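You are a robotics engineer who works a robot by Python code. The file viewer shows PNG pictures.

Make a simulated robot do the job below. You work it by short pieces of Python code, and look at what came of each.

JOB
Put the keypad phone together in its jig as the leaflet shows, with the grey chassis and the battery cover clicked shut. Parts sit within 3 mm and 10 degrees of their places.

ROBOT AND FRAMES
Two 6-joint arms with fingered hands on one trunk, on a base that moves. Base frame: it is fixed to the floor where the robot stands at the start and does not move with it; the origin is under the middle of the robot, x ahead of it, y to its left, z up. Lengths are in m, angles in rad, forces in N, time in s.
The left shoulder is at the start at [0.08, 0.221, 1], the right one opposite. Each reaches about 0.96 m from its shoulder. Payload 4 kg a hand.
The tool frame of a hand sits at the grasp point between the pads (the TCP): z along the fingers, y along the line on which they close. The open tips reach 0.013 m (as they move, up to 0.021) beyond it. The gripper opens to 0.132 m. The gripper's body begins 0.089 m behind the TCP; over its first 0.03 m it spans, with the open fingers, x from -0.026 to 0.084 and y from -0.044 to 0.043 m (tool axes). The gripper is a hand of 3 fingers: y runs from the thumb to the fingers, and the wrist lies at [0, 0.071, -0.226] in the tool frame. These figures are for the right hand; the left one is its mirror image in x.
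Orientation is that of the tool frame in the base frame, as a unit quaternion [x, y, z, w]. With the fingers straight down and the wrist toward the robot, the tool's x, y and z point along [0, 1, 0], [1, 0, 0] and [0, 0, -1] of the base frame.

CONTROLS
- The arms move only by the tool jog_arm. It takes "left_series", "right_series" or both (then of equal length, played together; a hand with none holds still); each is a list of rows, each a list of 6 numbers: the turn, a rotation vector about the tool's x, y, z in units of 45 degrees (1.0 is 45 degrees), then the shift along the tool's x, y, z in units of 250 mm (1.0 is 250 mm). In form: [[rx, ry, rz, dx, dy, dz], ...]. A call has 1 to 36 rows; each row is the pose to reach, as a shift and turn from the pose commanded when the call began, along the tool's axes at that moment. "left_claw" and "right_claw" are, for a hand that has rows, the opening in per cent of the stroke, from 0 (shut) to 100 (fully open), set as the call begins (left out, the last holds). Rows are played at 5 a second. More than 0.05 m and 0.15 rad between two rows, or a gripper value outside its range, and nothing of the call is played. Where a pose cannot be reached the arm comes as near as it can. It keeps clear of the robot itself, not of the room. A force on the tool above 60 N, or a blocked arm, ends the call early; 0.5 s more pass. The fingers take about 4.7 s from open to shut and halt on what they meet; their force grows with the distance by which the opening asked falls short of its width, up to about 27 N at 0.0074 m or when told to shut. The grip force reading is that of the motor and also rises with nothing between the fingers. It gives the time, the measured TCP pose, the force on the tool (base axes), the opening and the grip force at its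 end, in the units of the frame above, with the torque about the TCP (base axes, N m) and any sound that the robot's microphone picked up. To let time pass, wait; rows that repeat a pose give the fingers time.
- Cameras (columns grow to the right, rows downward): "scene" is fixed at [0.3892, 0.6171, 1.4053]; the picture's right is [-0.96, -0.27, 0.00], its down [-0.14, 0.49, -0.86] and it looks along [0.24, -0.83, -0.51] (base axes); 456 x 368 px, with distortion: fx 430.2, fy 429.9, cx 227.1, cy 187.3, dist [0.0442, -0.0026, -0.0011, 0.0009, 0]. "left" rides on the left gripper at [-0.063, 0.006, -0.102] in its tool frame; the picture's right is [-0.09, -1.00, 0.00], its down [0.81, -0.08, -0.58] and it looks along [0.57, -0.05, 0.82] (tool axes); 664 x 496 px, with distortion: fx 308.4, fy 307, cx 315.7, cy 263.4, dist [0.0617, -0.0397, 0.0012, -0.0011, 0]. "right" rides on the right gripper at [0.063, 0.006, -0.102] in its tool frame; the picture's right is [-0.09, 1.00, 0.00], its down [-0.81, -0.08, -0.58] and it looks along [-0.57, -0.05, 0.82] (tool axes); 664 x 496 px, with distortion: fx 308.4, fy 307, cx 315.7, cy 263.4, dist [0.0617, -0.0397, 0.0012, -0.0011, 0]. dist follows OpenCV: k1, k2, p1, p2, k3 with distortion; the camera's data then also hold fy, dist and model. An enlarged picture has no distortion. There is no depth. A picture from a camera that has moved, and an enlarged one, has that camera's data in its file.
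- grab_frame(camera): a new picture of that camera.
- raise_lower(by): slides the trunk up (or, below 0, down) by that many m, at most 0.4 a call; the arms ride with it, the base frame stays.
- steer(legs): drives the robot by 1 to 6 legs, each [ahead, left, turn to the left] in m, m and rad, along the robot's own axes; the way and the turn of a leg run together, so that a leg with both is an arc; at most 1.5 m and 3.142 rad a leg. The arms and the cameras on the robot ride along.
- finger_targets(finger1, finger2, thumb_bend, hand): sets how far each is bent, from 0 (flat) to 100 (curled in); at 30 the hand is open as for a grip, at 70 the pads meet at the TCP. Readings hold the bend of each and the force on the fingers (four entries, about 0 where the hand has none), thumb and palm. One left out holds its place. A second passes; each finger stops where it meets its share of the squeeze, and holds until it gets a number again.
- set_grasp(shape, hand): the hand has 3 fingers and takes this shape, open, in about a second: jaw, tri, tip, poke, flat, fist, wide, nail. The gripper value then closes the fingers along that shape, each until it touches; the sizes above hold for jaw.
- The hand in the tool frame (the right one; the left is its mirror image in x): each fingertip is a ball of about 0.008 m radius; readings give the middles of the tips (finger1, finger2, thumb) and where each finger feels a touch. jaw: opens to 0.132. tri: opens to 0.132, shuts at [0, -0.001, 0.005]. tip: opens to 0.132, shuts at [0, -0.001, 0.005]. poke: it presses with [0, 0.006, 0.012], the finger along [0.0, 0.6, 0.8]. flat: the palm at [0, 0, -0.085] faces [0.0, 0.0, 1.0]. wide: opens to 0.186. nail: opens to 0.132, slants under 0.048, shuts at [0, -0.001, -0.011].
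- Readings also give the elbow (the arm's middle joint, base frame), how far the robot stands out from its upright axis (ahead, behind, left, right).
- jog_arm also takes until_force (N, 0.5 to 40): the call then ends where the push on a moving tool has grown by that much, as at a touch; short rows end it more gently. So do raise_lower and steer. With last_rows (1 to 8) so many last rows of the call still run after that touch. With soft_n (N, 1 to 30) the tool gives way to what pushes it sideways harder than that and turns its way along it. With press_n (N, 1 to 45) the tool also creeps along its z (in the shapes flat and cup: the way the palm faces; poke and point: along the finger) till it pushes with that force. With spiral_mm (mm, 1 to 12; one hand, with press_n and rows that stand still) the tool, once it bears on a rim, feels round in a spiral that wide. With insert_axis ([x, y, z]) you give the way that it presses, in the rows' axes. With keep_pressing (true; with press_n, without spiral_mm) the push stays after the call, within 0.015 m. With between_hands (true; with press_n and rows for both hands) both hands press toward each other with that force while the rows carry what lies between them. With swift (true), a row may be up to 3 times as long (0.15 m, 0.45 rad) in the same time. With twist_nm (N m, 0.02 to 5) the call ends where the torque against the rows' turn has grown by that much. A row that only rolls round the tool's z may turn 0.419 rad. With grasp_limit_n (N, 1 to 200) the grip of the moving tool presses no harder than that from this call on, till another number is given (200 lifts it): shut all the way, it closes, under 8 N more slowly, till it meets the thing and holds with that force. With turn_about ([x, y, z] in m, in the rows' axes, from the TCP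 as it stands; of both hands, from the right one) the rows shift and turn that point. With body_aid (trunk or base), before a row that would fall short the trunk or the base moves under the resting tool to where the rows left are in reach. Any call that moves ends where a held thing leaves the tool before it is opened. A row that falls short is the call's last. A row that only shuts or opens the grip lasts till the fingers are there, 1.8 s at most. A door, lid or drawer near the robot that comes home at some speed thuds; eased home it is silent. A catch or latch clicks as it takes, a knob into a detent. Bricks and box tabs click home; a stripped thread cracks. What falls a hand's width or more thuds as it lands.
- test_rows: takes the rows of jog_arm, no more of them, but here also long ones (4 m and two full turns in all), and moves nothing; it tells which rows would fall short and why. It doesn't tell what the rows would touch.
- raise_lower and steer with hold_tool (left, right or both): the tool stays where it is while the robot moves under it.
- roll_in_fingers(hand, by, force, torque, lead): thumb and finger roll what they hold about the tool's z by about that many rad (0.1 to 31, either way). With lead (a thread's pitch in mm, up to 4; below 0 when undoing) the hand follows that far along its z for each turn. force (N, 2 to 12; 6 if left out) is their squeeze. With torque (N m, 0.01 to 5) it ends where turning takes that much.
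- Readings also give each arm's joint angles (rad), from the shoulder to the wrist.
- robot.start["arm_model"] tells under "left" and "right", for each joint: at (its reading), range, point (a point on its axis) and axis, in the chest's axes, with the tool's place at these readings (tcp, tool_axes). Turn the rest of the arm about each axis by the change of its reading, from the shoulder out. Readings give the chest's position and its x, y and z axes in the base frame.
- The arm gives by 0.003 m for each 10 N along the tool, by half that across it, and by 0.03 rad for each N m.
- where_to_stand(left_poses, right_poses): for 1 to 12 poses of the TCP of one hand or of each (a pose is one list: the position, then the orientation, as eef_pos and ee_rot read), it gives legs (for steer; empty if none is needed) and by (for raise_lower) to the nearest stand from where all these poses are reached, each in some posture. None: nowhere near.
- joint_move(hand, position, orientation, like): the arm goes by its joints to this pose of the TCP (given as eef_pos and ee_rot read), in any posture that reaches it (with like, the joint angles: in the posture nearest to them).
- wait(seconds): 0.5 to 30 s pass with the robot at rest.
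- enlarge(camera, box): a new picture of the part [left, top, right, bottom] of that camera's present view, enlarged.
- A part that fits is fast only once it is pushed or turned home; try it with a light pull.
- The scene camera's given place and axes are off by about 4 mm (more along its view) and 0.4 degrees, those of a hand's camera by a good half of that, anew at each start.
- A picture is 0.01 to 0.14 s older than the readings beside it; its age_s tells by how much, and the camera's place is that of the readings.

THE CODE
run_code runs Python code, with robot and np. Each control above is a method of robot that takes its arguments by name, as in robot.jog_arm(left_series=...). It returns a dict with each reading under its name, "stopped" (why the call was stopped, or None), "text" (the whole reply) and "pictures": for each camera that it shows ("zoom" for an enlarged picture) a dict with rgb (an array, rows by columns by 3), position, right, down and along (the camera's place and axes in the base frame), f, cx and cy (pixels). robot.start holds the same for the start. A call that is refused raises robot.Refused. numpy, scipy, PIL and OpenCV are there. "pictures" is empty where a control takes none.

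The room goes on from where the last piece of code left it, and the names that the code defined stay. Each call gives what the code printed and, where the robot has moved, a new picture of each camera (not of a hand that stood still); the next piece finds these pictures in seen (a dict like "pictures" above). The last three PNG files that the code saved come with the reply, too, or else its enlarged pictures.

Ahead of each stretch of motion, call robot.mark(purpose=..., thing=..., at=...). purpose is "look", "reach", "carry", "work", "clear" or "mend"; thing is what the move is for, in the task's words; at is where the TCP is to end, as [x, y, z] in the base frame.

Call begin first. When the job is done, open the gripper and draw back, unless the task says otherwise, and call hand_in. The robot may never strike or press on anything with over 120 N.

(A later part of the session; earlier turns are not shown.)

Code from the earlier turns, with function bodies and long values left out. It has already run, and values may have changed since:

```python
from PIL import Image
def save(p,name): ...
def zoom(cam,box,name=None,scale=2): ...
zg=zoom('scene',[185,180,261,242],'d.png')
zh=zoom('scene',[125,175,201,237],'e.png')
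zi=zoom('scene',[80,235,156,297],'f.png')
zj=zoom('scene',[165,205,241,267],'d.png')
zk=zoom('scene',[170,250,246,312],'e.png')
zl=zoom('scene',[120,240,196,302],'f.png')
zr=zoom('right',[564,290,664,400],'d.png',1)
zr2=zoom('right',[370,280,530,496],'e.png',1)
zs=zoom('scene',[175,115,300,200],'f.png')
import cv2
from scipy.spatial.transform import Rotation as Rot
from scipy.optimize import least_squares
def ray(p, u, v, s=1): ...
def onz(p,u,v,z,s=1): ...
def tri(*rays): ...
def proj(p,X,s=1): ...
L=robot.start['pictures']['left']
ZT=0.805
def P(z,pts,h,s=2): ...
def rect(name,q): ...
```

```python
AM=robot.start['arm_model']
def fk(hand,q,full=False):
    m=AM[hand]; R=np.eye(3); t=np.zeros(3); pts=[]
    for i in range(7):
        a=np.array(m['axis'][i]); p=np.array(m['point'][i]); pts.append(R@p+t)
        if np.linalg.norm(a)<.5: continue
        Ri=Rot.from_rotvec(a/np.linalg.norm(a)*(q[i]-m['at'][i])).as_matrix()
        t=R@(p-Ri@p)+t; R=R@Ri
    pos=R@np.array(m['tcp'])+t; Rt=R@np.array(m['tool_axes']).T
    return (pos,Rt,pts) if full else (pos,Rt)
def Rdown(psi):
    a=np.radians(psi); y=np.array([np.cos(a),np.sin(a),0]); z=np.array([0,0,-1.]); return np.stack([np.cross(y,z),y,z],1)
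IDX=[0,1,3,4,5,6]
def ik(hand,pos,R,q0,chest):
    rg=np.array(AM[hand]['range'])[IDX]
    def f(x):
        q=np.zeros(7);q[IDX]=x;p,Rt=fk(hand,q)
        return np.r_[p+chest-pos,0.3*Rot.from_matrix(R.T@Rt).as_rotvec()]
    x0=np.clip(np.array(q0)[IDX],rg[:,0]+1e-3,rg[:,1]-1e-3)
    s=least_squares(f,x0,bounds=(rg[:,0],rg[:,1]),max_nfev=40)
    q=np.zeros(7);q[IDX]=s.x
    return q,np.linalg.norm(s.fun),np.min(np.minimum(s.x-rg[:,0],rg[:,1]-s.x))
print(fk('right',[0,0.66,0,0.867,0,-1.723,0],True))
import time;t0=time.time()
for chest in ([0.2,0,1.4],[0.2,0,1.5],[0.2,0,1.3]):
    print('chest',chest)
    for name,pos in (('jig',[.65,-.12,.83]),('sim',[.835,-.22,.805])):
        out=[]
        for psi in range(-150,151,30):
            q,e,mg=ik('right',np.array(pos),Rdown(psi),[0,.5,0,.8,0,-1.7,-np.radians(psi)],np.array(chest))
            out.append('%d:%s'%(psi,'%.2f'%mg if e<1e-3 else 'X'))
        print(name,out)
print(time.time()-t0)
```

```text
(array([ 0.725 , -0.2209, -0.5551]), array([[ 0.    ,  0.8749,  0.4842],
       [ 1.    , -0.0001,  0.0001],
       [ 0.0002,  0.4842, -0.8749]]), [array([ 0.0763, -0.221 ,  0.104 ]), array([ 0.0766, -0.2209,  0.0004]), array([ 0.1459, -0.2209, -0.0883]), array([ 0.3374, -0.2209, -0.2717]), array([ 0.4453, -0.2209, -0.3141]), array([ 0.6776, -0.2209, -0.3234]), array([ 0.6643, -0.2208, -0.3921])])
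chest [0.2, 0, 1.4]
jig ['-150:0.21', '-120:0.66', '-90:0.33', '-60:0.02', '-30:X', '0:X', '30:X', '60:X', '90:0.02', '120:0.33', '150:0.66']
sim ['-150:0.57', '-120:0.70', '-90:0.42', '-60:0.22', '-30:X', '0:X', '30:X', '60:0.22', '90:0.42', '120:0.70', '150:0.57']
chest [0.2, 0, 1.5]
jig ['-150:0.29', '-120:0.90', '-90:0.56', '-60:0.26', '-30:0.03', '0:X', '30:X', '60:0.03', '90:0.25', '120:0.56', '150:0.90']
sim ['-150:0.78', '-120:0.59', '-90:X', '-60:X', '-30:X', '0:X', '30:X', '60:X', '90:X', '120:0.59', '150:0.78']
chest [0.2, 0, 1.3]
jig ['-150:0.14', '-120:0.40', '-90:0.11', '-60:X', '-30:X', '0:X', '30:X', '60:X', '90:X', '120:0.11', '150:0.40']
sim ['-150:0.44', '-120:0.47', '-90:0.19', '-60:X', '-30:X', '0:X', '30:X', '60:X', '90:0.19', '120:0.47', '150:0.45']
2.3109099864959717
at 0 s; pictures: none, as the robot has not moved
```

```python
def Rx(a): c,s=np.cos(a),np.sin(a); return np.array([[1,0,0],[0,c,-s],[0,s,c]])
def Ry(a): c,s=np.cos(a),np.sin(a); return np.array([[c,0,s],[0,1,0],[-s,0,c]])
def Rz(a): c,s=np.cos(a),np.sin(a); return np.array([[c,-s,0],[s,c,0],[0,0,1]])
mL=AM['left']; TA=np.array(mL['tool_axes']).T
A7=-TA.T@np.array(mL['axis'][6]); print(A7)
def aik(pos,R,sh):
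    w=pos+R@np.array([0,.071,-.226])-sh
    az=np.arctan2(w[1],w[0]); r=np.hypot(w[0],w[1]); d=np.hypot(r,w[2]); l1,l2=.3769,.3441
    if d>=l1+l2: return None
    e=np.arccos((d*d-l1*l1-l2*l2)/(2*l1*l2)); a1=np.arctan2(r,-w[2])-np.arctan2(l2*np.sin(e),l1+l2*np.cos(e))
    q2=a1-.1044; q4=e+.212; fa=q2+q4+.0033
    Z=Rz(az); f=Z@np.array([np.sin(fa),0,-np.cos(fa)]); s=Z[:,1]; n=np.cross(s,f)  # n: 'down' of forearm
    a=R@A7; q6=-np.arccos(np.clip(a@f,-1,1)); q5=np.arctan2(a@s,a@n)
    j6=np.cross(f,a); j6/=np.linalg.norm(j6); x=R[:,0]
    q7=np.arctan2(np.cross(j6,x)@a,j6@x)
    return np.array([az,q2,0,q4,q5,q6,q7])
def marg(pos,R,sh):
    q=aik(np.array(pos),R,sh)
    if q is None: return -1
    return min(q[1]+1.15,2.565-q[3],(q[3]-.3),q[5]+2.007,3.0-abs(q[6]))
print(aik(np.array([.65,-.12,.83]),Rdown(-90),np.array([.2766,-.221,1.4])), ik('right',np.array([.65,-.12,.83]),Rdown(-90),[0,.5,0,.8,0,-1.7,1.5],np.array([.2,0,1.4])))
d2r=np.radians
def tilt(azdeg,ang): # top face normal leans toward azimuth
    return Rot.from_rotvec(d2r(ang)*np.array([-np.sin(d2r(azdeg)),np.cos(d2r(azdeg)),0])).as_matrix()
I3=np.eye(3)
tasks={
'ear':([.6405,-.306,.805],I3,[.70,-.12,.825],[(79,179),(-101,-1),(79,-1),(-101,-181)]),
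'earL':([.6405,-.306,.805],I3,[.70,-.12,.825],[(169,89),(-11,89),(-11,-91),(-191,-91)]),
'lcd':([.819,-.299,.805],I3,[.67,-.12,.825],[(71,89),(-109,-91)]),
'key':([.604,-.02,.815],I3,[.62,-.12,.825],[(89,89),(-91,-91)]),
'pcb':([.803,-.118,.805],I3,[.65,-.12,.825],[(89,89),(-91,-91)]),
'cha':([.715,-.235,.815],tilt(10,5),[.65,-.12,.83],[(100,-91),(-80,89)]),
'mot':([.826,.003,.805],I3,[.695,-.105,.835],[(9,89),(-171,-91)]),
'motL':([.826,.003,.805],I3,[.695,-.105,.835],[(99,179),(-81,-1)]),
'cam':([.593,-.262,.815],I3,[.697,-.12,.835],[(95,89),(-85,-91),(185,179)]),
'spk':([.606,-.2255,.81],tilt(0,40),[.675,-.12,.835],[(90,179),(-90,-1),(90,-1),(-90,-181)]),
'simO':([.834,-.243,.805],I3,[.645,-.12,.83],[(165,179),(-15,-1)]),
'simG':([.836,-.195,.805],I3,[.62,-.12,.83],[(180,179),(0,-1)]),
'simL':([.836,-.195,.805],I3,[.62,-.12,.83],[(90,89),(-90,-91)]),
'bat':([.783,.042,.812],tilt(12,17),[.63,-.12,.835],[(192,89),(12,-91)]),
'cov':([.716,.01,.81],I3,[.65,-.12,.835],[(-1,89),(-181,-91)]),
}
def evalstand(sh,names):
    out={}
    for n in names:
        p,T,q,opts=tasks[n]; best=(-9,None)
        for a,b in opts:
            Ra=T@Rdown(a);Rb=Rdown(b)
            m=min(marg(p,Ra,sh),marg(q,Rb,sh),marg(np.array(q)+[0,0,.03],Rb,sh)+.03)
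            if m>-1:
                qa=aik(np.array(p),Ra,sh);qb=aik(np.array(q),Rb,sh)
                if abs(qa[6]-qb[6])>d2r(abs(a-b))+1.0: m=-.5
            if m>best[0]: best=(round(m,2),(a,b))
        out[n]=best
    return out
res=[]
for bx in (.1,.15,.2,.25):
  for by in np.arange(-.35,.45,.05):
    for h in np.arange(1.3,1.58,.03):
        o=evalstand(np.array([bx+.079,by-.221,h]),tasks)
        m={k:v[0] for k,v in o.items()}
        sc=min(max(m['ear'],m['earL']),m['lcd'],m['key'],m['pcb'],m['cha'],max(m['mot'],m['motL']),m['cam'],m['spk'],m['simO'],m['simG'],m['bat'],m['cov'])
        res.append((sc,bx,round(by,2),round(h,2),o))
res.sort(key=lambda r:-r[0])
for r in res[:6]: print(r[:4],{k:(float(v[0]),v[1]) for k,v in r[4].items()})
S=robot.start['pictures']['scene']
for x in (.58,.6,.62):
    o,d=ray(S,248,360); print('near leg',o+d*(x-o[0])/d[0])
print('cam foot in left',proj(L,[.389,.617,0]))
Rr=robot.start['pictures']['right']
for z in (.2,.3): print('base edge',onz(Rr,300,30,z),onz(Rr,200,103,z))
```

```text
[ 0.     -0.6428  0.766 ]
[ 0.0802 -0.0195  0.      1.7897  0.7    -1.6747  1.7625] (array([-0.0808, -0.0194,  0.    ,  1.7867,  0.6999, -1.6723,  1.7611]), np.float64(3.620703445383671e-10), np.float64(0.3347858029164419))
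(np.float64(-0.06), 0.25, np.float64(-0.0), np.float64(1.45)) {'ear': (0.28, (79, 179)), 'earL': (-0.01, (-191, -91)), 'lcd': (0.43, (-109, -91)), 'key': (0.45, (-91, -91)), 'pcb': (0.44, (-91, -91)), 'cha': (0.38, (100, -91)), 'mot': (-0.5, (-171, -91)), 'motL': (0.32, (99, 179)), 'cam': (0.13, (-85, -91)), 'spk': (-0.04, (90, 179)), 'simO': (0.2, (165, 179)), 'simG': (-0.06, (180, 179)), 'simL': (0.44, (-90, -91)), 'bat': (0.0, (192, 89)), 'cov': (-0.05, (-1, 89))}
(np.float64(-0.12), 0.25, np.float64(0.15), np.float64(1.51)) {'ear': (0.06, (-101, -181)), 'earL': (0.32, (-191, -91)), 'lcd': (0.01, (71, 89)), 'key': (0.29, (89, 89)), 'pcb': (0.44, (89, 89)), 'cha': (0.27, (100, -91)), 'mot': (-0.12, (-171, -91)), 'motL': (-0.18, (-81, -1)), 'cam': (0.43, (95, 89)), 'spk': (0.08, (-90, -181)), 'simO': (-0.01, (165, 179)), 'simG': (0.15, (180, 179)), 'simL': (0.4, (90, 89)), 'bat': (-0.1, (192, 89)), 'cov': (0.01, (-1, 89))}
(np.float64(-0.13), 0.2, np.float64(0.15), np.float64(1.45)) {'ear': (0.01, (-101, -181)), 'earL': (0.22, (-191, -91)), 'lcd': (0.01, (71, 89)), 'key': (0.18, (89, 89)), 'pcb': (0.32, (89, 89)), 'cha': (0.17, (100, -91)), 'mot': (-0.1, (-171, -91)), 'motL': (-0.31, (-81, -1)), 'cam': (0.31, (95, 89)), 'spk': (-0.04, (-90, -181)), 'simO': (-0.08, (165, 179)), 'simG': (0.06, (180, 179)), 'simL': (0.3, (90, 89)), 'bat': (-0.13, (192, 89)), 'cov': (-0.12, (-1, 89))}
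(np.float64(-0.13), 0.25, np.float64(0.15), np.float64(1.48)) {'ear': (0.05, (-101, -181)), 'earL': (0.25, (-191, -91)), 'lcd': (0.38, (71, 89)), 'key': (0.22, (89, 89)), 'pcb': (0.38, (89, 89)), 'cha': (0.2, (100, -91)), 'mot': (-0.13, (-171, -91)), 'motL': (-0.27, (-81, -1)), 'cam': (0.36, (95, 89)), 'spk': (-0.05, (-90, -181)), 'simO': (-0.02, (165, 179)), 'simG': (0.13, (180, 179)), 'simL': (0.37, (90, 89)), 'bat': (-0.1, (192, 89)), 'cov': (-0.09, (-1, 89))}
(np.float64(-0.14), 0.25, np.float64(-0.0), np.float64(1.42)) {'ear': (0.26, (79, 179)), 'earL': (-0.02, (-191, -91)), 'lcd': (0.36, (-109, -91)), 'key': (0.38, (-91, -91)), 'pcb': (0.37, (-91, -91)), 'cha': (0.32, (100, -91)), 'mot': (-0.5, (-171, -91)), 'motL': (0.3, (99, 179)), 'cam': (0.06, (-85, -91)), 'spk': (-0.12, (90, 179)), 'simO': (0.17, (165, 179)), 'simG': (-0.07, (180, 179)), 'simL': (0.37, (-90, -91)), 'bat': (-0.07, (192, 89)), 'cov': (-0.14, (-1, 89))}
(np.float64(-0.14), 0.25, np.float64(-0.0), np.float64(1.51)) {'ear': (0.34, (79, 179)), 'earL': (0.01, (-191, -91)), 'lcd': (0.55, (-109, -91)), 'key': (0.58, (-91, -91)), 'pcb': (0.57, (-91, -91)), 'cha': (0.52, (100, -91)), 'mot': (-0.5, (-171, -91)), 'motL': (-0.14, (-81, -1)), 'cam': (0.27, (-85, -91)), 'spk': (0.13, (90, 179)), 'simO': (0.27, (165, 179)), 'simG': (-0.04, (180, 179)), 'simL': (0.41, (-90, -91)), 'bat': (0.14, (192, 89)), 'cov': (0.16, (-1, 89))}
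near leg [ 0.58   -0.3036  0.1996]
near leg [ 0.6    -0.4001  0.0733]
near leg [ 0.62   -0.4966 -0.0531]
cam foot in left [[580.0905 391.2793]]
base edge [ 0.2422 -0.1034  0.2   ] [-0.0537 -0.238   0.2   ]
base edge [ 0.2461 -0.1066  0.3   ] [-0.0192 -0.2273  0.3   ]
at 0 s; pictures: none, as the robot has not moved
```

```python
def flip(q):
    q=q.copy(); q[4]-=np.pi*np.sign(q[4]); q[5]*=-1; q[6]-=np.pi*np.sign(q[6]); return q
def mq(q): return min(q[1]+1.15,2.565-q[3],(q[3]-.35),2.007-abs(q[5]),3.0-abs(q[6]),2.862-abs(q[4]))
poses={'ear':([.6405,-.306,.805],Rdown(79)),'earP':([.70,-.12,.825],Rdown(179)),'lcd':([.819,-.299,.805],Rdown(71)),'lcdP':([.67,-.12,.825],Rdown(89)),
'key':([.604,-.02,.815],Rdown(89)),'keyP':([.62,-.12,.825],Rdown(89)),'pcb':([.803,-.118,.805],Rdown(89)),'cha':([.715,-.235,.815],tilt(10,5)@Rdown(100)),'chaP':([.65,-.12,.83],Rdown(-91)),
'mot':([.826,.003,.805],Rdown(189)),'motP':([.695,-.105,.835],Rdown(-91)),'cam':([.593,-.262,.815],Rdown(-85)),'spk':([.606,-.2255,.81],tilt(0,40)@Rdown(-90)),'spkP':([.675,-.12,.835],Rdown(179)),
'simO':([.834,-.243,.805],Rdown(165)),'simG':([.836,-.195,.805],Rdown(180)),'simP':([.62,-.12,.83],Rdown(179)),'bat':([.783,.042,.812],tilt(12,17)@Rdown(192)),'cov':([.716,.01,.81],Rdown(179))}
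res=[]
for bx in (.15,.2,.25):
  for by in np.arange(-.3,.1,.025):
    for h in np.arange(1.3,1.58,.02):
        sh=np.array([bx+.079,by-.221,h]); o={}
        for k,(p,R) in poses.items():
            q=aik(np.array(p),R,sh)
            o[k]=(-1,-1) if q is None else (round(float(mq(q)),2),round(float(mq(flip(q))),2))
        res.append((min(max(v) for v in o.values()),bx,round(float(by),3),round(float(h),2),o))
res.sort(key=lambda r:-r[0])
for r in res[:5]: print(r)
for r in [r for r in res if r[3]<=1.4][:2]: print(r)
```

```text
(0.07, 0.25, -0.05, 1.5, {'ear': (0.37, 0.37), 'earP': (0.51, 0.12), 'lcd': (0.39, 0.35), 'lcdP': (0.17, 0.17), 'key': (0.07, 0.07), 'keyP': (0.11, 0.11), 'pcb': (0.29, 0.29), 'cha': (0.43, 0.41), 'chaP': (0.67, 0.41), 'mot': (0.48, 0.15), 'motP': (0.67, 0.41), 'cam': (0.35, 0.35), 'spk': (0.15, 0.15), 'spkP': (0.54, 0.14), 'simO': (0.42, 0.08), 'simG': (0.13, -0.1), 'simP': (0.67, 0.21), 'bat': (0.19, -0.07), 'cov': (0.85, 0.3)})
(0.06, 0.25, -0.025, 1.52, {'ear': (0.47, 0.4), 'earP': (0.46, 0.1), 'lcd': (0.23, 0.23), 'lcdP': (0.24, 0.24), 'key': (0.13, 0.13), 'keyP': (0.19, 0.19), 'pcb': (0.21, 0.21), 'cha': (0.51, 0.42), 'chaP': (0.67, 0.43), 'mot': (0.44, 0.14), 'motP': (0.67, 0.42), 'cam': (0.34, 0.34), 'spk': (0.19, 0.19), 'spkP': (0.48, 0.11), 'simO': (0.37, 0.05), 'simG': (0.06, -0.15), 'simP': (0.61, 0.18), 'bat': (0.15, -0.08), 'cov': (0.84, 0.3)})
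(0.04, 0.25, -0.025, 1.5, {'ear': (0.42, 0.4), 'earP': (0.43, 0.08), 'lcd': (0.4, 0.37), 'lcdP': (0.19, 0.19), 'key': (0.07, 0.07), 'keyP': (0.14, 0.14), 'pcb': (0.38, 0.35), 'cha': (0.46, 0.42), 'chaP': (0.62, 0.42), 'mot': (0.43, 0.09), 'motP': (0.63, 0.42), 'cam': (0.3, 0.3), 'spk': (0.12, 0.12), 'spkP': (0.46, 0.09), 'simO': (0.34, 0.03), 'simG': (0.04, -0.16), 'simP': (0.58, 0.16), 'bat': (0.31, -0.1), 'cov': (0.79, 0.27)})
(0.02, 0.25, -0.025, 1.48, {'ear': (0.37, 0.37), 'earP': (0.4, 0.06), 'lcd': (0.42, 0.37), 'lcdP': (0.14, 0.14), 'key': (0.02, 0.02), 'keyP': (0.09, 0.09), 'pcb': (0.39, 0.35), 'cha': (0.41, 0.41), 'chaP': (0.58, 0.41), 'mot': (0.39, 0.06), 'motP': (0.58, 0.41), 'cam': (0.25, 0.25), 'spk': (0.06, 0.06), 'spkP': (0.43, 0.08), 'simO': (0.31, 0.01), 'simG': (0.03, -0.17), 'simP': (0.55, 0.14), 'bat': (0.29, -0.11), 'cov': (0.75, 0.25)})
(0.01, 0.2, -0.025, 1.46, {'ear': (0.33, 0.33), 'earP': (0.32, 0.01), 'lcd': (0.24, 0.24), 'lcdP': (0.15, 0.15), 'key': (0.02, 0.02), 'keyP': (0.09, 0.09), 'pcb': (0.26, 0.26), 'cha': (0.41, 0.41), 'chaP': (0.52, 0.41), 'mot': (0.34, 0.03), 'motP': (0.54, 0.41), 'cam': (0.22, 0.22), 'spk': (0.06, 0.06), 'spkP': (0.33, 0.02), 'simO': (0.3, -0.0), 'simG': (0.01, -0.18), 'simP': (0.42, 0.07), 'bat': (0.21, -0.12), 'cov': (0.66, 0.2)})
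(-0.06, 0.15, -0.025, 1.4, {'ear': (0.22, 0.22), 'earP': (0.22, -0.04), 'lcd': (0.1, 0.1), 'lcdP': (0.07, 0.07), 'key': (-0.06, -0.06), 'keyP': (0.01, 0.01), 'pcb': (0.18, 0.18), 'cha': (0.33, 0.33), 'chaP': (0.39, 0.39), 'mot': (0.24, -0.04), 'motP': (0.42, 0.41), 'cam': (0.11, 0.11), 'spk': (-0.03, -0.03), 'spkP': (0.23, -0.04), 'simO': (0.25, -0.03), 'simG': (-0.01, -0.2), 'simP': (0.29, -0.0), 'bat': (0.12, -0.15), 'cov': (0.53, 0.13)})
(-0.08, 0.15, 0.0, 1.4, {'ear': (0.25, 0.25), 'earP': (0.16, -0.08), 'lcd': (0.11, 0.11), 'lcdP': (0.09, 0.09), 'key': (-0.05, -0.05), 'keyP': (0.04, 0.04), 'pcb': (0.28, 0.28), 'cha': (0.35, 0.35), 'chaP': (0.35, 0.35), 'mot': (0.18, -0.08), 'motP': (0.39, 0.39), 'cam': (0.07, 0.07), 'spk': (-0.05, -0.05), 'spkP': (0.17, -0.08), 'simO': (0.19, -0.07), 'simG': (-0.08, -0.24), 'simP': (0.22, -0.05), 'bat': (0.13, -0.17), 'cov': (0.47, 0.1)})
at 0 s; pictures: none, as the robot has not moved
```

```python
ST=dict(robot.start); LOG=[]
def upd(r):
    ST.update({k:v for k,v in r.items() if k!='pictures'}); LOG.append({k:v for k,v in r.items() if k!='pictures'}); return r
def pose(h='right'): return np.array(ST[h+'_eef_pos'],float),Rot.from_quat(ST[h+'_ee_rot']).as_matrix()
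def torows(ps,h='right',base=None):
    p0,R0=base if base is not None else pose(h)
    return [[float(x) for x in np.r_[Rot.from_matrix(R0.T@R).as_rotvec()/(np.pi/4),R0.T@(np.array(p)-p0)/.25]] for p,R in ps]
def steps(ps,h='right'):
    pr=[pose(h)]+list(ps)
    return max(np.linalg.norm(np.array(a[0])-b[0]) for a,b in zip(pr,pr[1:])),max(Rot.from_matrix(a[1].T@b[1]).magnitude() for a,b in zip(pr,pr[1:]))
def sm(t): t=np.clip(t,0,1); return t*t*(3-2*t)
q0=np.array(ST['left_joint angles']); q1=np.array([1.65,-.25,0,1.8,0,-1.723,0])
off=pose('left')[0]-fk('left',q0)[0]
ps=[]
N=26
for i in range(1,N+1):
    t=i/N; q=q0+(q1-q0)*sm(t/.85); q[0]=q1[0]*sm((t-.25)/.75)
    p,R=fk('left',q); ps.append((p+off,R))
print(np.array([p for p,R in ps])[::2],steps(ps,'left'))
rows=torows(ps,'left'); t=robot.test_rows(left_series=rows); print(t['text'])
```

```text
[[0.7263 0.2211 0.4389]
 [0.7153 0.2211 0.4291]
 [0.6945 0.2211 0.4125]
 [0.6649 0.223  0.3928]
 [0.6264 0.2617 0.3737]
 [0.5734 0.3327 0.3581]
 [0.5007 0.4122 0.3478]
 [0.4105 0.4802 0.343 ]
 [0.3132 0.5252 0.3428]
 [0.2218 0.5471 0.345 ]
 [0.1459 0.5543 0.3471]
 [0.0903 0.558  0.3473]
 [0.0592 0.5573 0.3472]] (np.float64(0.056742008982399554), 0.12673385470261744)
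every row is in reach
left fingertips at the last pose, as now bent (base frame): [[0.061, 0.624, 0.38], [0.037, 0.622, 0.38], [0.059, 0.494, 0.307]]
at 0 s; pictures: scene
```

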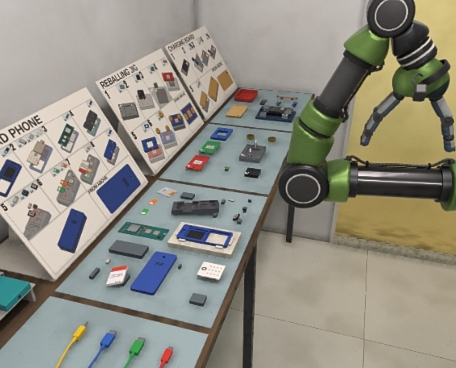

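```python
ps=[];N=32
for i in range(1,N+1):
    t=i/N; q=q0+(q1-q0)*sm(t/.8); q[0]=q1[0]*sm((t-.25)/.75)
    p,R=fk('left',q); ps.append((p+off,R))
print(steps(ps,'left'))
robot.mark(purpose='clear',thing='left hand out from under the bench',at=[float(x) for x in ps[-1][0]])
r=upd(robot.jog_arm(left_series=torows(ps,'left'))); print(r['text'])
```

```text
(np.float64(0.0447022075798965), 0.10289092542542715)
clock: 6.8
left_eef_pos: [0.0545, 0.5561, 0.3463]
left_ee_rot: [-0.039, 0.966, 0.257, -0.011]
left_force: [0.3, 0.5, 0.1]
left_ft_torque: [0.01, -0.02, -0.03]
left_gripper_width: 0.1319
left_finger_force: 0.2
left_shape: jaw
left_bend: [30.0, 30.0, 30.0]
left_finger forces: [0.0, 0.0, 0.0, 0.0, 0.0, 0.0]
left_fingertips: [[-0.0116, 0.0738, 0.0049], [0.0125, 0.0738, 0.0044], [-0.0002, -0.0752, 0.004]]
left_joint angles: [1.648, -0.248, 0.0, 1.785, 0.003, -1.716, 0.003]
left_elbow: [0.0877, 0.1675, 0.6258]
right_eef_pos: [0.2758, -0.1973, 1.0677]
right_ee_rot: [0.707, 0.707, -0.001, -0.002]
right_force: [-0.9, 0.4, 0.1]
right_ft_torque: [0.01, 0.01, 0.01]
right_gripper_width: 0.1316
right_finger_force: 0.1
right_shape: jaw
right_bend: [30.0, 30.0, 30.0]
right_finger forces: [0.0, 0.0, 0.0, 0.1, 0.0, 0.0]
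right_fingertips: [[0.0114, 0.0735, 0.0044], [-0.012, 0.0744, 0.0048], [0.0001, -0.0747, 0.0043]]
right_joint angles: [-0.087, 1.381, 0.0, 2.196, -0.061, 2.009, 0.04]
right_elbow: [0.4563, -0.1906, 0.9678]
left joints allow a turn about the tool's z of: [2.967, -0.873]
trunk travel left (down, up): [-0.252, 0.588]
robot x, y, heading: [-0.0017, 0.0001, -0.002]
stands out: [0.527, 0.29, 0.636, 0.298]
chest position: [0.0003, 0.0005, 0.9995]
chest axes: [[1.0, 0.0, -0.0017], [0.0, 1.0, -0.0004], [0.0017, 0.0004, 1.0]]
at 7 s; pictures: scene, left
```

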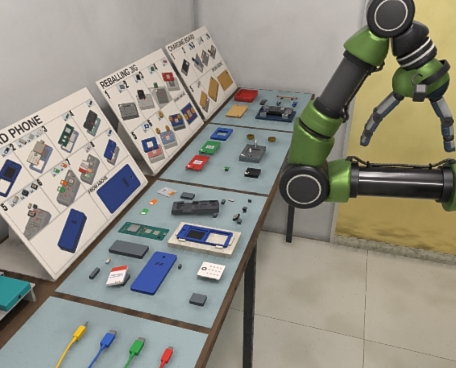

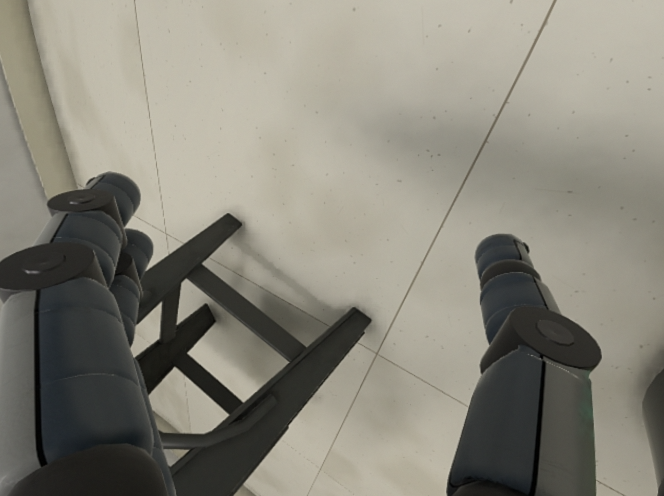

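```python
Lp=seen['left']
for u,v in ((365,314),(237,217),(212,308)): print(onz(Lp,u,v,0))
print(proj(Lp,[[-.2,.61,z] for z in (0,.1,.2)]))
SC0={}
for i,x in enumerate(range(80,250,56)):
    for j,y in enumerate(range(172,290,44)):
        SC0[i,j]=zoom('scene',[x,y,x+76,y+61])
print(len(SC0))
zz=zoom('scene',[20,135,50,160],'a.png')
```

```text
[-0.2932  0.5798  0.    ]
[-0.2143  0.8963  0.    ]
[-0.5416  0.9804  0.    ]
[[363.133  269.9017]
 [338.1501 301.0362]
 [303.8337 344.0082]]
12
at 7 s; pictures: a.png
```

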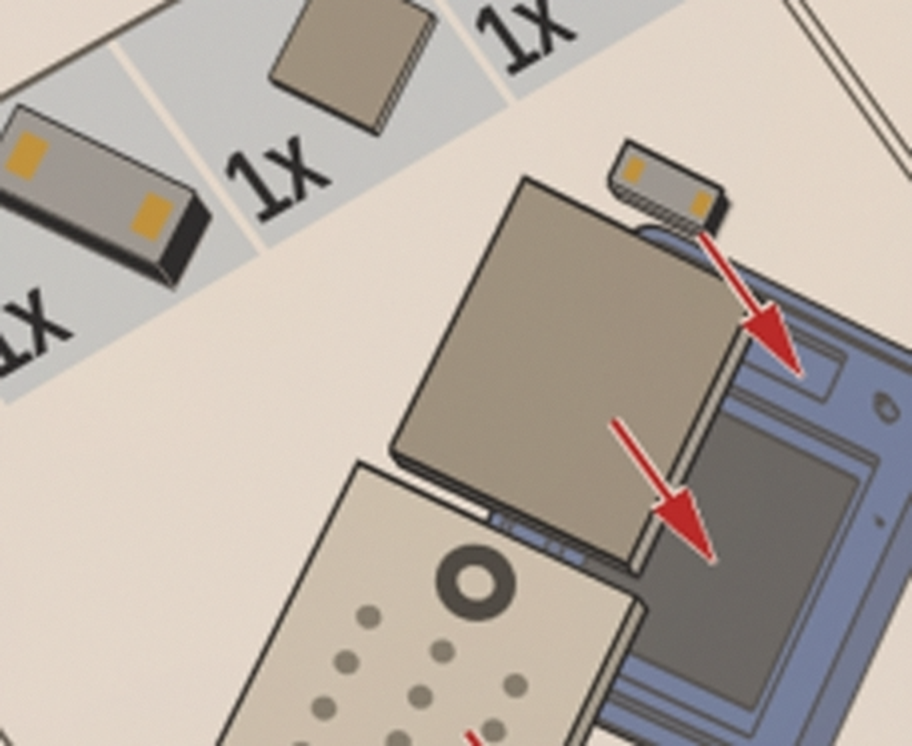

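```python
def show(r=None):
    r=r or ST
    p,R=pose()
    print('t',ST['clock'],'stop',r.get('stopped'),'pos',p,'psi %.1f'%np.degrees(np.arctan2(R[1,1],R[0,1])),'z',R[:,2],'F',ST['right_force'],'w',ST['right_gripper_width'],'gf',ST['right_finger_force'],ST['right_finger forces'])
    print('   q',ST['right_joint angles'],'chest',ST['chest position'],'tips',ST['right_fingertips'])
    known=('clock','left_','right_eef','right_ee_rot','right_force:','right_ft','right_gripper','right_finger_force','right_shape','right_bend','right_finger forces','right_fingertips','right_joint','right_elbow','trunk travel','robot x','stands out','chest ','left joints','right joints')
    for l in r.get('text','').split('\n'):
        if not l.startswith(known): print('   >>',l)
robot.mark(purpose='reach',thing='earpiece of the keypad phone',at=[.64,-.29,.92])
r=upd(robot.raise_lower(by=0.4)); show(r)
if not r['stopped']:
    r=upd(robot.raise_lower(by=0.1)); show(r)
    r=upd(robot.steer(legs=[[0.25,-0.06,0]])); show(r); print(r['robot x, y, heading'])
```

```text
t 12.2 stop None pos [ 0.2763 -0.1978  1.4657] psi 0.0 z [-0.0042  0.0014 -1.    ] F [-0.3, -0.7, 0.1] w 0.1316 gf 0.2 [0.0, 0.0, 0.0, 0.1, 0.0, 0.0]
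   q [-0.086, 1.382, 0.0, 2.194, -0.061, 2.009, 0.04] chest [0.0023, -0.0003, 1.3984] tips [[0.0114, 0.0735, 0.0044], [-0.012, 0.0744, 0.0048], [0.0001, -0.0747, 0.0043]]
t 14.2 stop None pos [ 0.2773 -0.1963  1.5665] psi 0.0 z [-0.0042  0.0014 -1.    ] F [-0.5, -0.3, 0.8] w 0.1316 gf 0.1 [0.0, 0.0, 0.0, 0.1, 0.0, 0.0]
   q [-0.089, 1.381, 0.0, 2.197, -0.063, 2.007, 0.04] chest [0.0021, 0.0017, 1.5002] tips [[0.0114, 0.0735, 0.0044], [-0.012, 0.0744, 0.0048], [0.0001, -0.0747, 0.0043]]
t 16.8 stop None pos [ 0.5304 -0.2578  1.5653] psi -0.0 z [-0.0042 -0.0014 -1.    ] F [-0.4, -0.3, -0.1] w 0.1316 gf 0.0 [0.0, 0.1, 0.1, 0.0, 0.0, 0.1]
   q [-0.087, 1.381, 0.0, 2.196, -0.061, 2.007, 0.04] chest [0.2551, -0.0605, 1.5003] tips [[0.0114, 0.0735, 0.0044], [-0.012, 0.0744, 0.0048], [0.0001, -0.0747, 0.0043]]
[0.2542, -0.0614, 0.002]
at 17 s; pictures: scene, right, left
```

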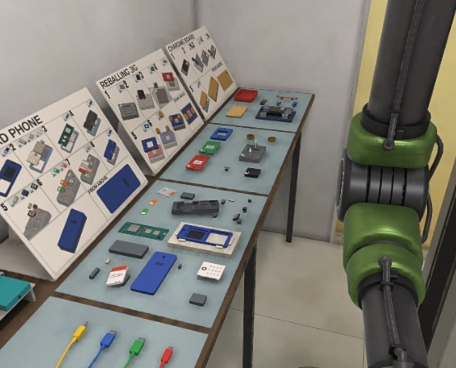

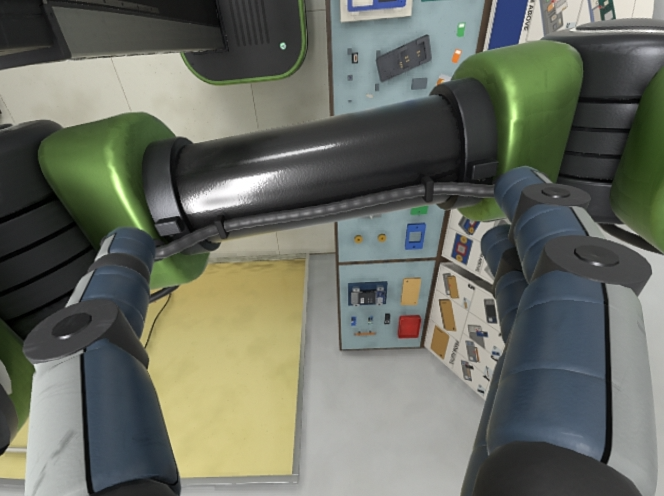

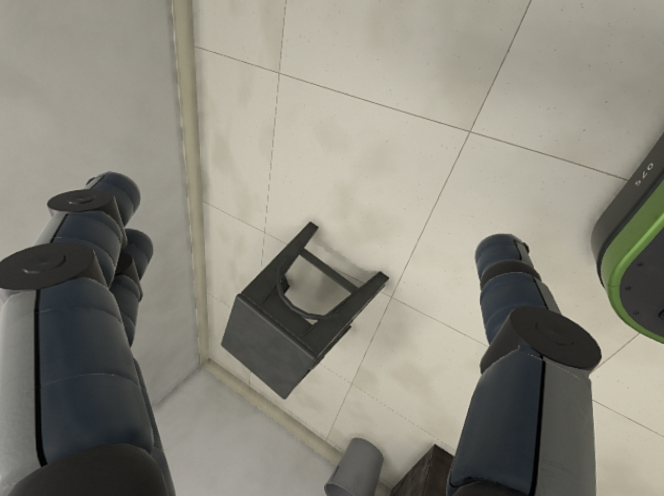

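```python
zt=zoom('right',[335,0,475,105],'a.png',1)
def chest(): return np.array(ST['chest position'])
def qsol(p,R,fl=False):
    q=aik(np.array(p),R,chest()+[.0766,-.221,0])
    if q is None: return None
    q[0]*=-1
    return flip(q) if fl else q
qn=np.array(ST['right_joint angles']); off=pose()[0]-fk('right',qn)[0]; print(off)
for psi,z in ((79,.90),(100,.93)):
  for fl in (False,True):
    pt=np.array([.64,-.27,z]); qt=qsol(pt,Rdown(psi),fl)
    path=[fk('right',qn+(qt-qn)*t) for t in np.linspace(0,1,21)]
    Pp=np.array([p+off for p,R in path])
    print(psi,fl,qt,'len',np.linalg.norm(np.diff(Pp,axis=0),axis=1).sum(),'rot',sum(Rot.from_matrix(a[1].T@b[1]).magnitude() for a,b in zip(path,path[1:])))
    if psi==79: print(Pp[::3])
```

```text
[ 0.2607 -0.0598  1.4971]
79 False [-0.2471 -0.1367  0.      1.8221 -0.6739 -1.9406 -1.3018] len 1.6230210494583241 rot 5.996893971107726
[[ 0.5304 -0.2578  1.5653]
 [ 0.4607 -0.2173  1.6364]
 [ 0.5379 -0.1686  1.7493]
 [ 0.7459 -0.127   1.7529]
 [ 0.9478 -0.1162  1.5676]
 [ 0.9904 -0.1527  1.2583]
 [ 0.8271 -0.224   0.9877]]
79 True [-0.2471 -0.1367  0.      1.8221  2.4677  1.9406  1.8398] len 0.9078384521854441 rot 2.353253148803934
[[ 0.5304 -0.2578  1.5653]
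 [ 0.5694 -0.3327  1.5356]
 [ 0.6421 -0.3874  1.4938]
 [ 0.7269 -0.4088  1.4137]
 [ 0.7874 -0.3951  1.2882]
 [ 0.7913 -0.3551  1.1337]
 [ 0.725  -0.3034  0.9817]]
100 False [-0.2685 -0.1994  0.      1.9677 -0.714  -1.7843 -1.63  ] len 1.5425215130390086 rot 5.873436765093894
100 True [-0.2685 -0.1994  0.      1.9677  2.4276  1.7843  1.5116] len 0.8582316375341432 rot 2.5428873595812633
at 17 s; pictures: a.png
```

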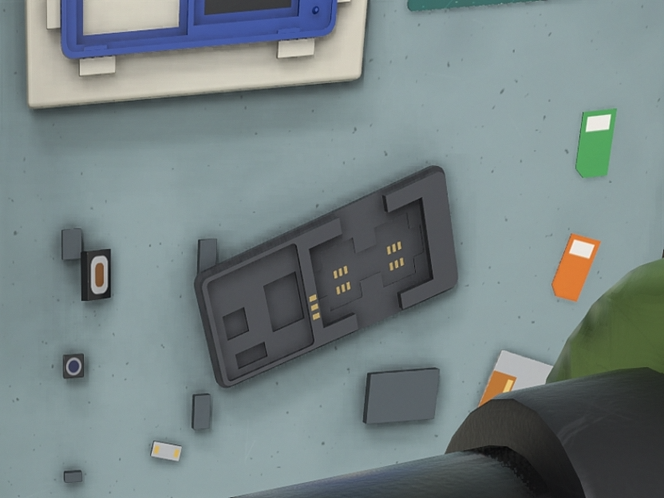

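```python
print('simG',tri(ray(zt,598,123),ray(zh,219,458,2)))
print('simO',tri(ray(zt,581,249),ray(zh,314,337,2)))
print('ear',tri(ray(zt,166,451),ray(zg,555,239,2)))
print('cam',tri(ray(zt,73.5,366),ray(zg,717,332,2)))
print('spk',tri(ray(zt,98.5,274),ray(zg,608,439,2)))
def fl(x): return [float(v) for v in x]
def quat(R): return fl(Rot.from_matrix(R).as_quat())
pt=np.array([.64,-.27,.92]); Rt=Rdown(92); qt=qsol(pt,Rt,True); print(qt)
robot.mark(purpose='reach',thing='earpiece',at=[.64,-.306,.81])
r=upd(robot.set_grasp(shape='nail',hand='right')); show(r)
r=upd(robot.joint_move(hand='right',position=fl(pt),orientation=quat(Rt),like=fl(qt))); show(r)
```

```text
simG (array([ 0.8453, -0.1939,  0.8018]), [0.005566066868215471, 0.0055660668682154255])
simO (array([ 0.8456, -0.2424,  0.8021]), [0.00541813126574263, 0.005418131265742635])
ear (array([ 0.647 , -0.3103,  0.804 ]), [0.005157879177019551, 0.005157879177019343])
cam (array([ 0.5999, -0.2671,  0.8149]), [0.005048225905262482, 0.005048225905262275])
spk (array([ 0.6136, -0.2304,  0.8094]), [0.004952059046352154, 0.004952059046352205])
[-0.2634 -0.1752  0.      1.9166  2.4321  1.8503  1.6329]
t 17.6 stop None pos [ 0.5263 -0.2581  1.567 ] psi -0.0 z [-0.0014 -0.0014 -1.    ] F [-0.6, -0.8, -0.5] w 0.1316 gf 0.1 [0.1, 0.0, 0.1, 0.0, 0.0, 0.1]
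   q [-0.087, 1.381, 0.0, 2.197, -0.061, 2.007, 0.04] chest [0.2538, -0.0606, 1.5003] tips [[0.0114, 0.0735, 0.0044], [-0.012, 0.0744, 0.0048], [0.0001, -0.0747, 0.0043]]
t 23.1 stop None pos [ 0.641  -0.2689  0.9192] psi 91.9 z [-0.0019 -0.004  -1.    ] F [0.1, -0.1, 0.3] w 0.1316 gf 0.0 [0.0, 0.0, 0.0, 0.1, 0.0, 0.0]
   q [-0.262, -0.169, 0.0, 1.913, 2.431, 1.85, 1.63] chest [0.2521, -0.0605, 1.5008] tips [[0.0114, 0.0735, 0.0044], [-0.012, 0.0744, 0.0048], [0.0001, -0.0747, 0.0043]]
at 23 s; pictures: scene, right
```

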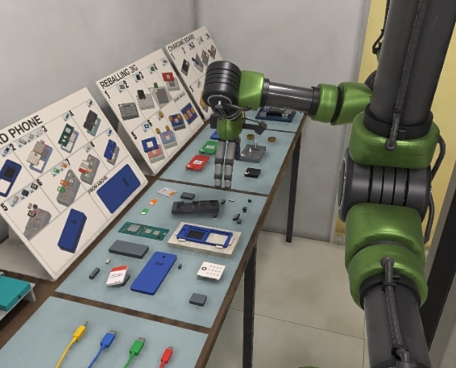

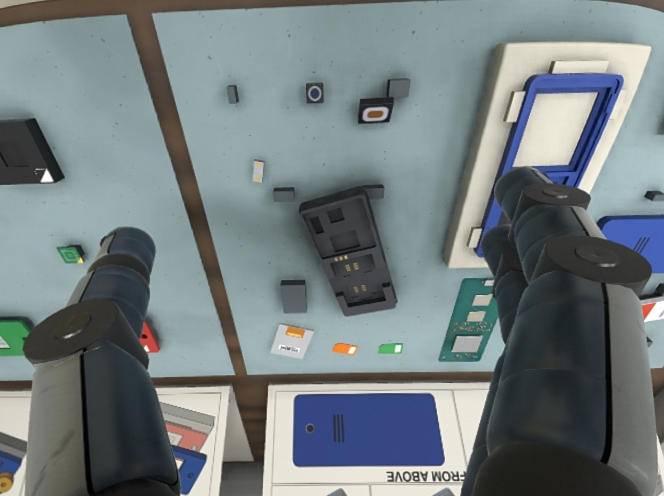

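```python
def stitch(tiles,f=None):
    f=f or float(np.median([t['f'] for t in tiles]))
    lo=np.min([[-t['cx']/t['f'],-t['cy']/t['f']] for t in tiles],0)
    hi=np.max([[(t['rgb'].shape[1]-t['cx'])/t['f'],(t['rgb'].shape[0]-t['cy'])/t['f']] for t in tiles],0)
    W,H=np.ceil((hi-lo)*f).astype(int); cx,cy=-lo*f
    acc=np.zeros((H,W,3),np.float32); wt=np.zeros((H,W),np.float32)
    for t in tiles:
        k=f/t['f']; h,w=t['rgb'].shape[:2]
        ox,oy=cx-k*t['cx'],cy-k*t['cy']; x0,y0=max(int(ox)-1,0),max(int(oy)-1,0); x1,y1=min(int(ox+k*w)+2,W),min(int(oy+k*h)+2,H)
        M=np.array([[k,0,ox-x0],[0,k,oy-y0]])
        m=np.minimum.outer(np.minimum(np.arange(h),np.arange(h)[::-1]),np.minimum(np.arange(w),np.arange(w)[::-1])).astype(np.float32); m=np.clip(m,0,25)
        mw=cv2.warpAffine(m,M,(x1-x0,y1-y0))
        acc[y0:y1,x0:x1]+=cv2.warpAffine(np.asarray(t['rgb']).astype(np.float32),M,(x1-x0,y1-y0),flags=cv2.INTER_CUBIC,borderMode=cv2.BORDER_REPLICATE)*mw[...,None]; wt[y0:y1,x0:x1]+=mw
    v={k:np.mean([t[k] for t in tiles],0) for k in('position','right','down','along')}
    v.update(rgb=np.clip(acc/np.maximum(wt,1e-6)[...,None],0,255).astype('uint8'),f=f,cx=cx,cy=cy)
    return v
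def capture(cam,box,k):
    W,H=(456,368) if cam=='scene' else (664,496); w,h=int(W/k),int(H/k)
    l,t,r_,b=box; l=max(0,min(l,W-w)); t=max(0,min(t,H-h)); r_=min(max(r_,l+w),W); b=min(max(b,t+h),H)
    nx=int(np.ceil((r_-l-w)/(w*.88)))+1; ny=int(np.ceil((b-t-h)/(h*.88)))+1
    tiles=[zoom(cam,[int(x),int(y),int(x)+w,int(y)+h]) for x in np.linspace(l,r_-w,nx) for y in np.linspace(t,b-h,ny)]
    v=stitch(tiles); v['cam']=cam; v['tcp']=pose(); v['raw']={k:v[k].copy() for k in('position','right','down','along')}
    return v
def ortho(v,x0,x1,y0,y1,z,res):
    # picture: up = +x, left = +y
    xs=x1-(np.arange(int(round((x1-x0)/res))))*res; ys=y1-(np.arange(int(round((y1-y0)/res))))*res
    X,Y=np.meshgrid(xs,ys,indexing='ij'); uv=proj(v,np.stack([X.ravel(),Y.ravel(),np.full(X.size,z)],1)).astype(np.float32).reshape(*X.shape,2)
    return cv2.remap(np.asarray(v['rgb']).astype('uint8'),uv[...,0],uv[...,1],cv2.INTER_CUBIC)
def put(a,name): Image.fromarray(a).save(name)
t0=time.time()
V={}
V['s0']=stitch(list(SC0.values())); V['s0']['cam']='scene'; V['s0']['raw']={k:V['s0'][k].copy() for k in('position','right','down','along')}
V['h1']=capture('right',[140,0,664,380],4)
print(time.time()-t0, V['h1']['rgb'].shape)
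put(ortho(V['s0'],.55,.88,-.36,.1,.803,.0004),'a.png'); put(ortho(V['h1'],.55,.88,-.36,.1,.803,.0004),'b.png')
```

```text
8.217579126358032 (1648, 2250, 3)
at 23 s; pictures: a.png, b.png
```

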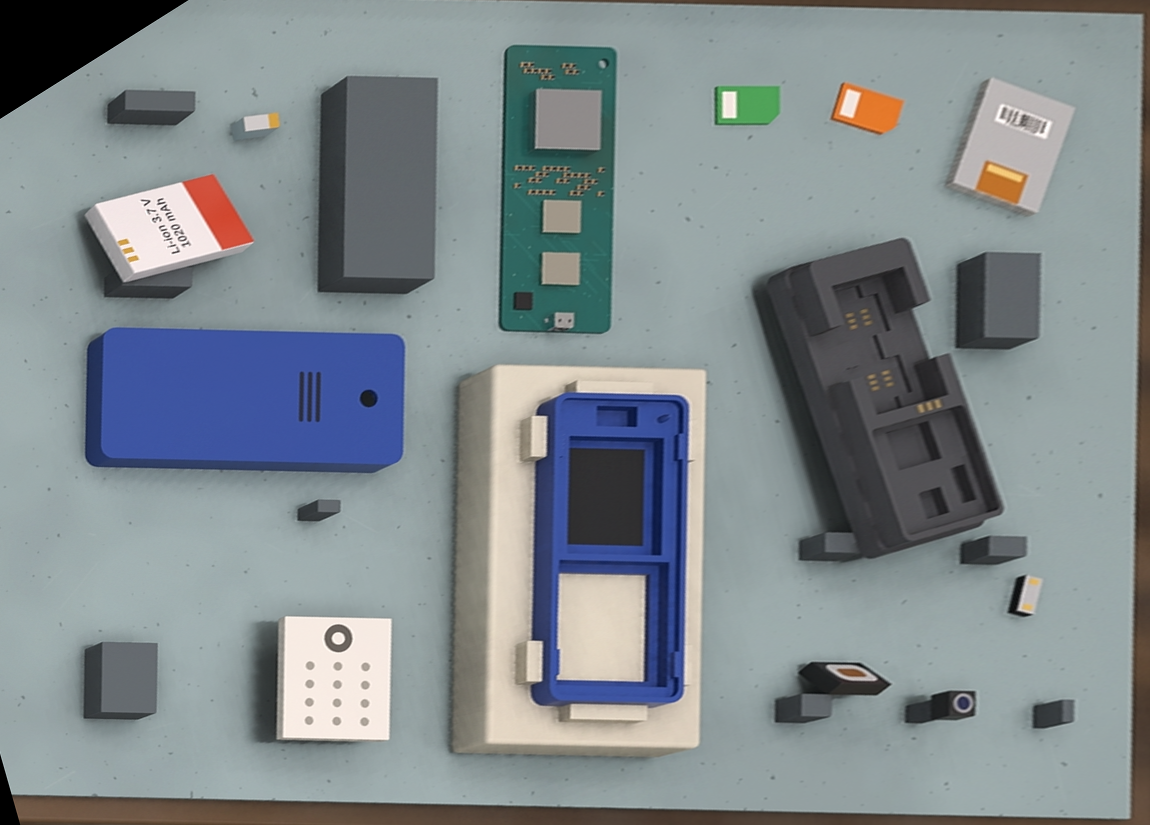

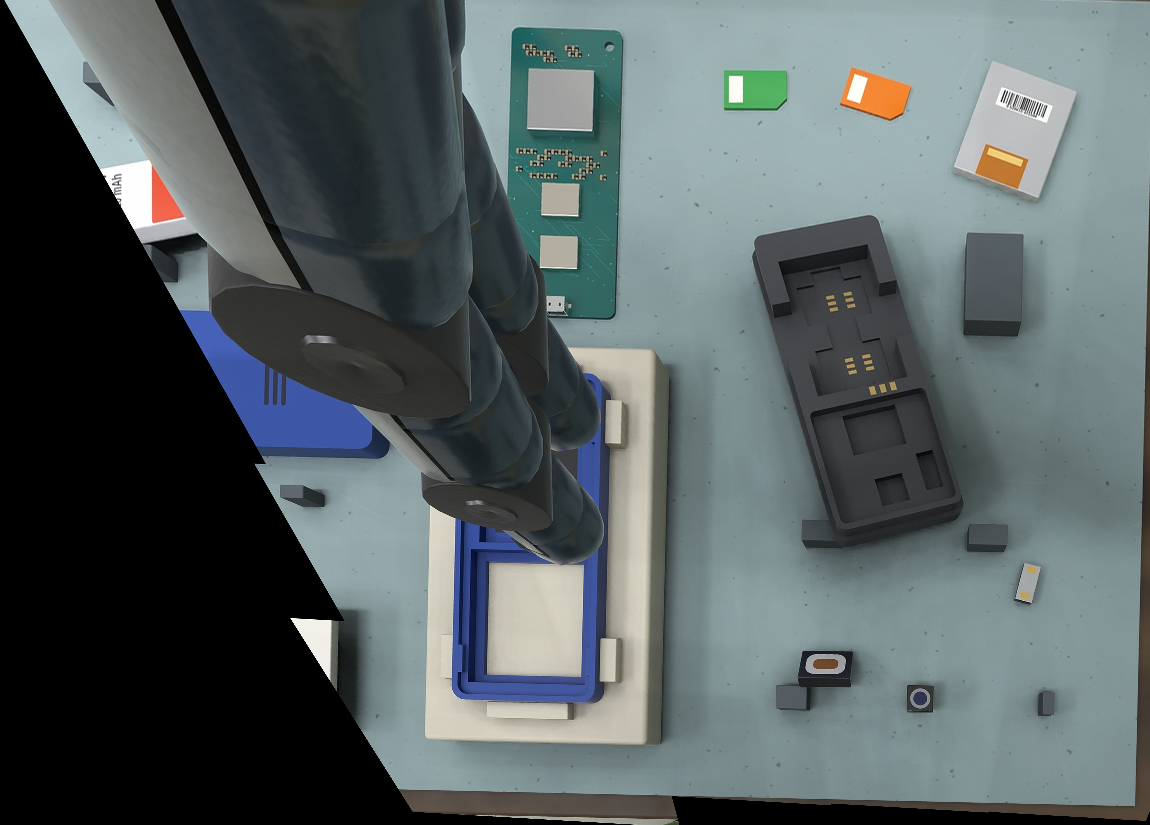

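```python
from scipy.spatial.transform import Slerp
def line(p1,R1,n=None,v=.12,w=.55,start=None,ease=True):
    p0,R0=start or pose(); p1=np.array(p1,float); R1=R0 if R1 is None else R1
    rv=Rot.from_matrix(R0.T@R1).as_rotvec()
    n=n or max(2,int(np.ceil(max(np.linalg.norm(p1-p0)/v,np.linalg.norm(rv)/min(w,.48))*5)))
    return [(p0+(p1-p0)*s,R0@Rot.from_rotvec(rv*s).as_matrix()) for s in [(sm((i+1)/n) if ease else (i+1)/n) for i in range(n)]]
def jog(ps,claw=None,**kw):
    if claw is not None: kw['right_claw']=float(claw)
    r=upd(robot.jog_arm(right_series=torows(ps),**kw)); show(r); return r
r=jog(line([.645,-.305,.855],Rdown(82),n=14),claw=14)
```

```text
t 26.2 stop None pos [ 0.6438 -0.3068  0.8555] psi 82.1 z [ 0.0001  0.002  -1.    ] F [0.4, -0.3, -1.4] w 0.0185 gf 0.1 [0.0, 0.1, 0.0, 0.0, 0.0, 0.1]
   q [-0.134, -0.145, 0.0, 1.705, 2.468, 1.735, 1.791] chest [0.2522, -0.0605, 1.5008] tips [[0.0124, 0.0164, -0.0107], [-0.0118, 0.017, -0.0108], [-0.0004, -0.018, -0.0117]]
at 26 s; pictures: scene, right
```

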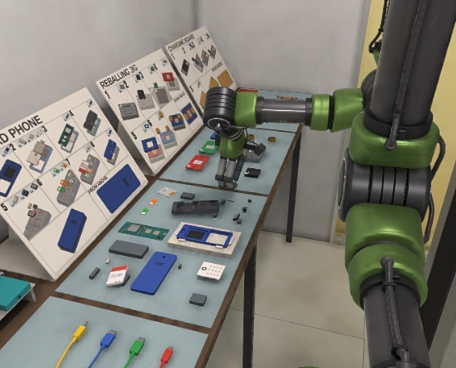

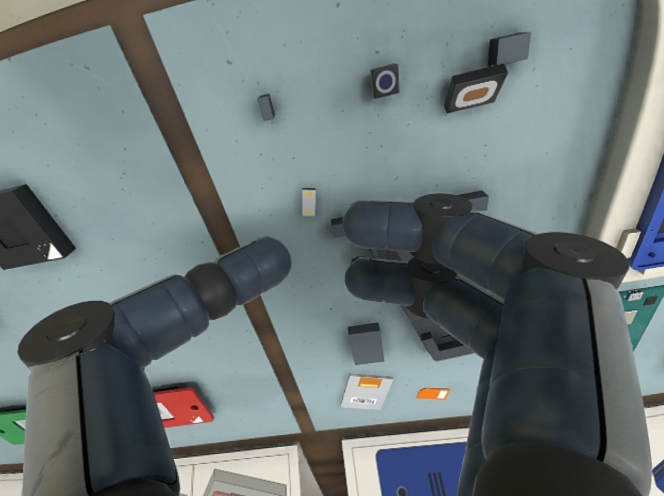

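```python
V['h2']=capture('right',[120,0,664,430],4)
def szoom(X,name=None,k=6,scale=2):
    u,v=proj(S,X)[0]; w,h=456/k,368/k
    return zoom('scene',[int(u-w/2),int(v-h/2),int(u-w/2)+int(w),int(v-h/2)+int(h)],name,scale)
a=zoom('right',[220,170,440,335],'a.png',2); b=szoom(pose()[0]+[0,0,.005],'b.png')
```

```text
at 26 s; pictures: a.png, b.png
```

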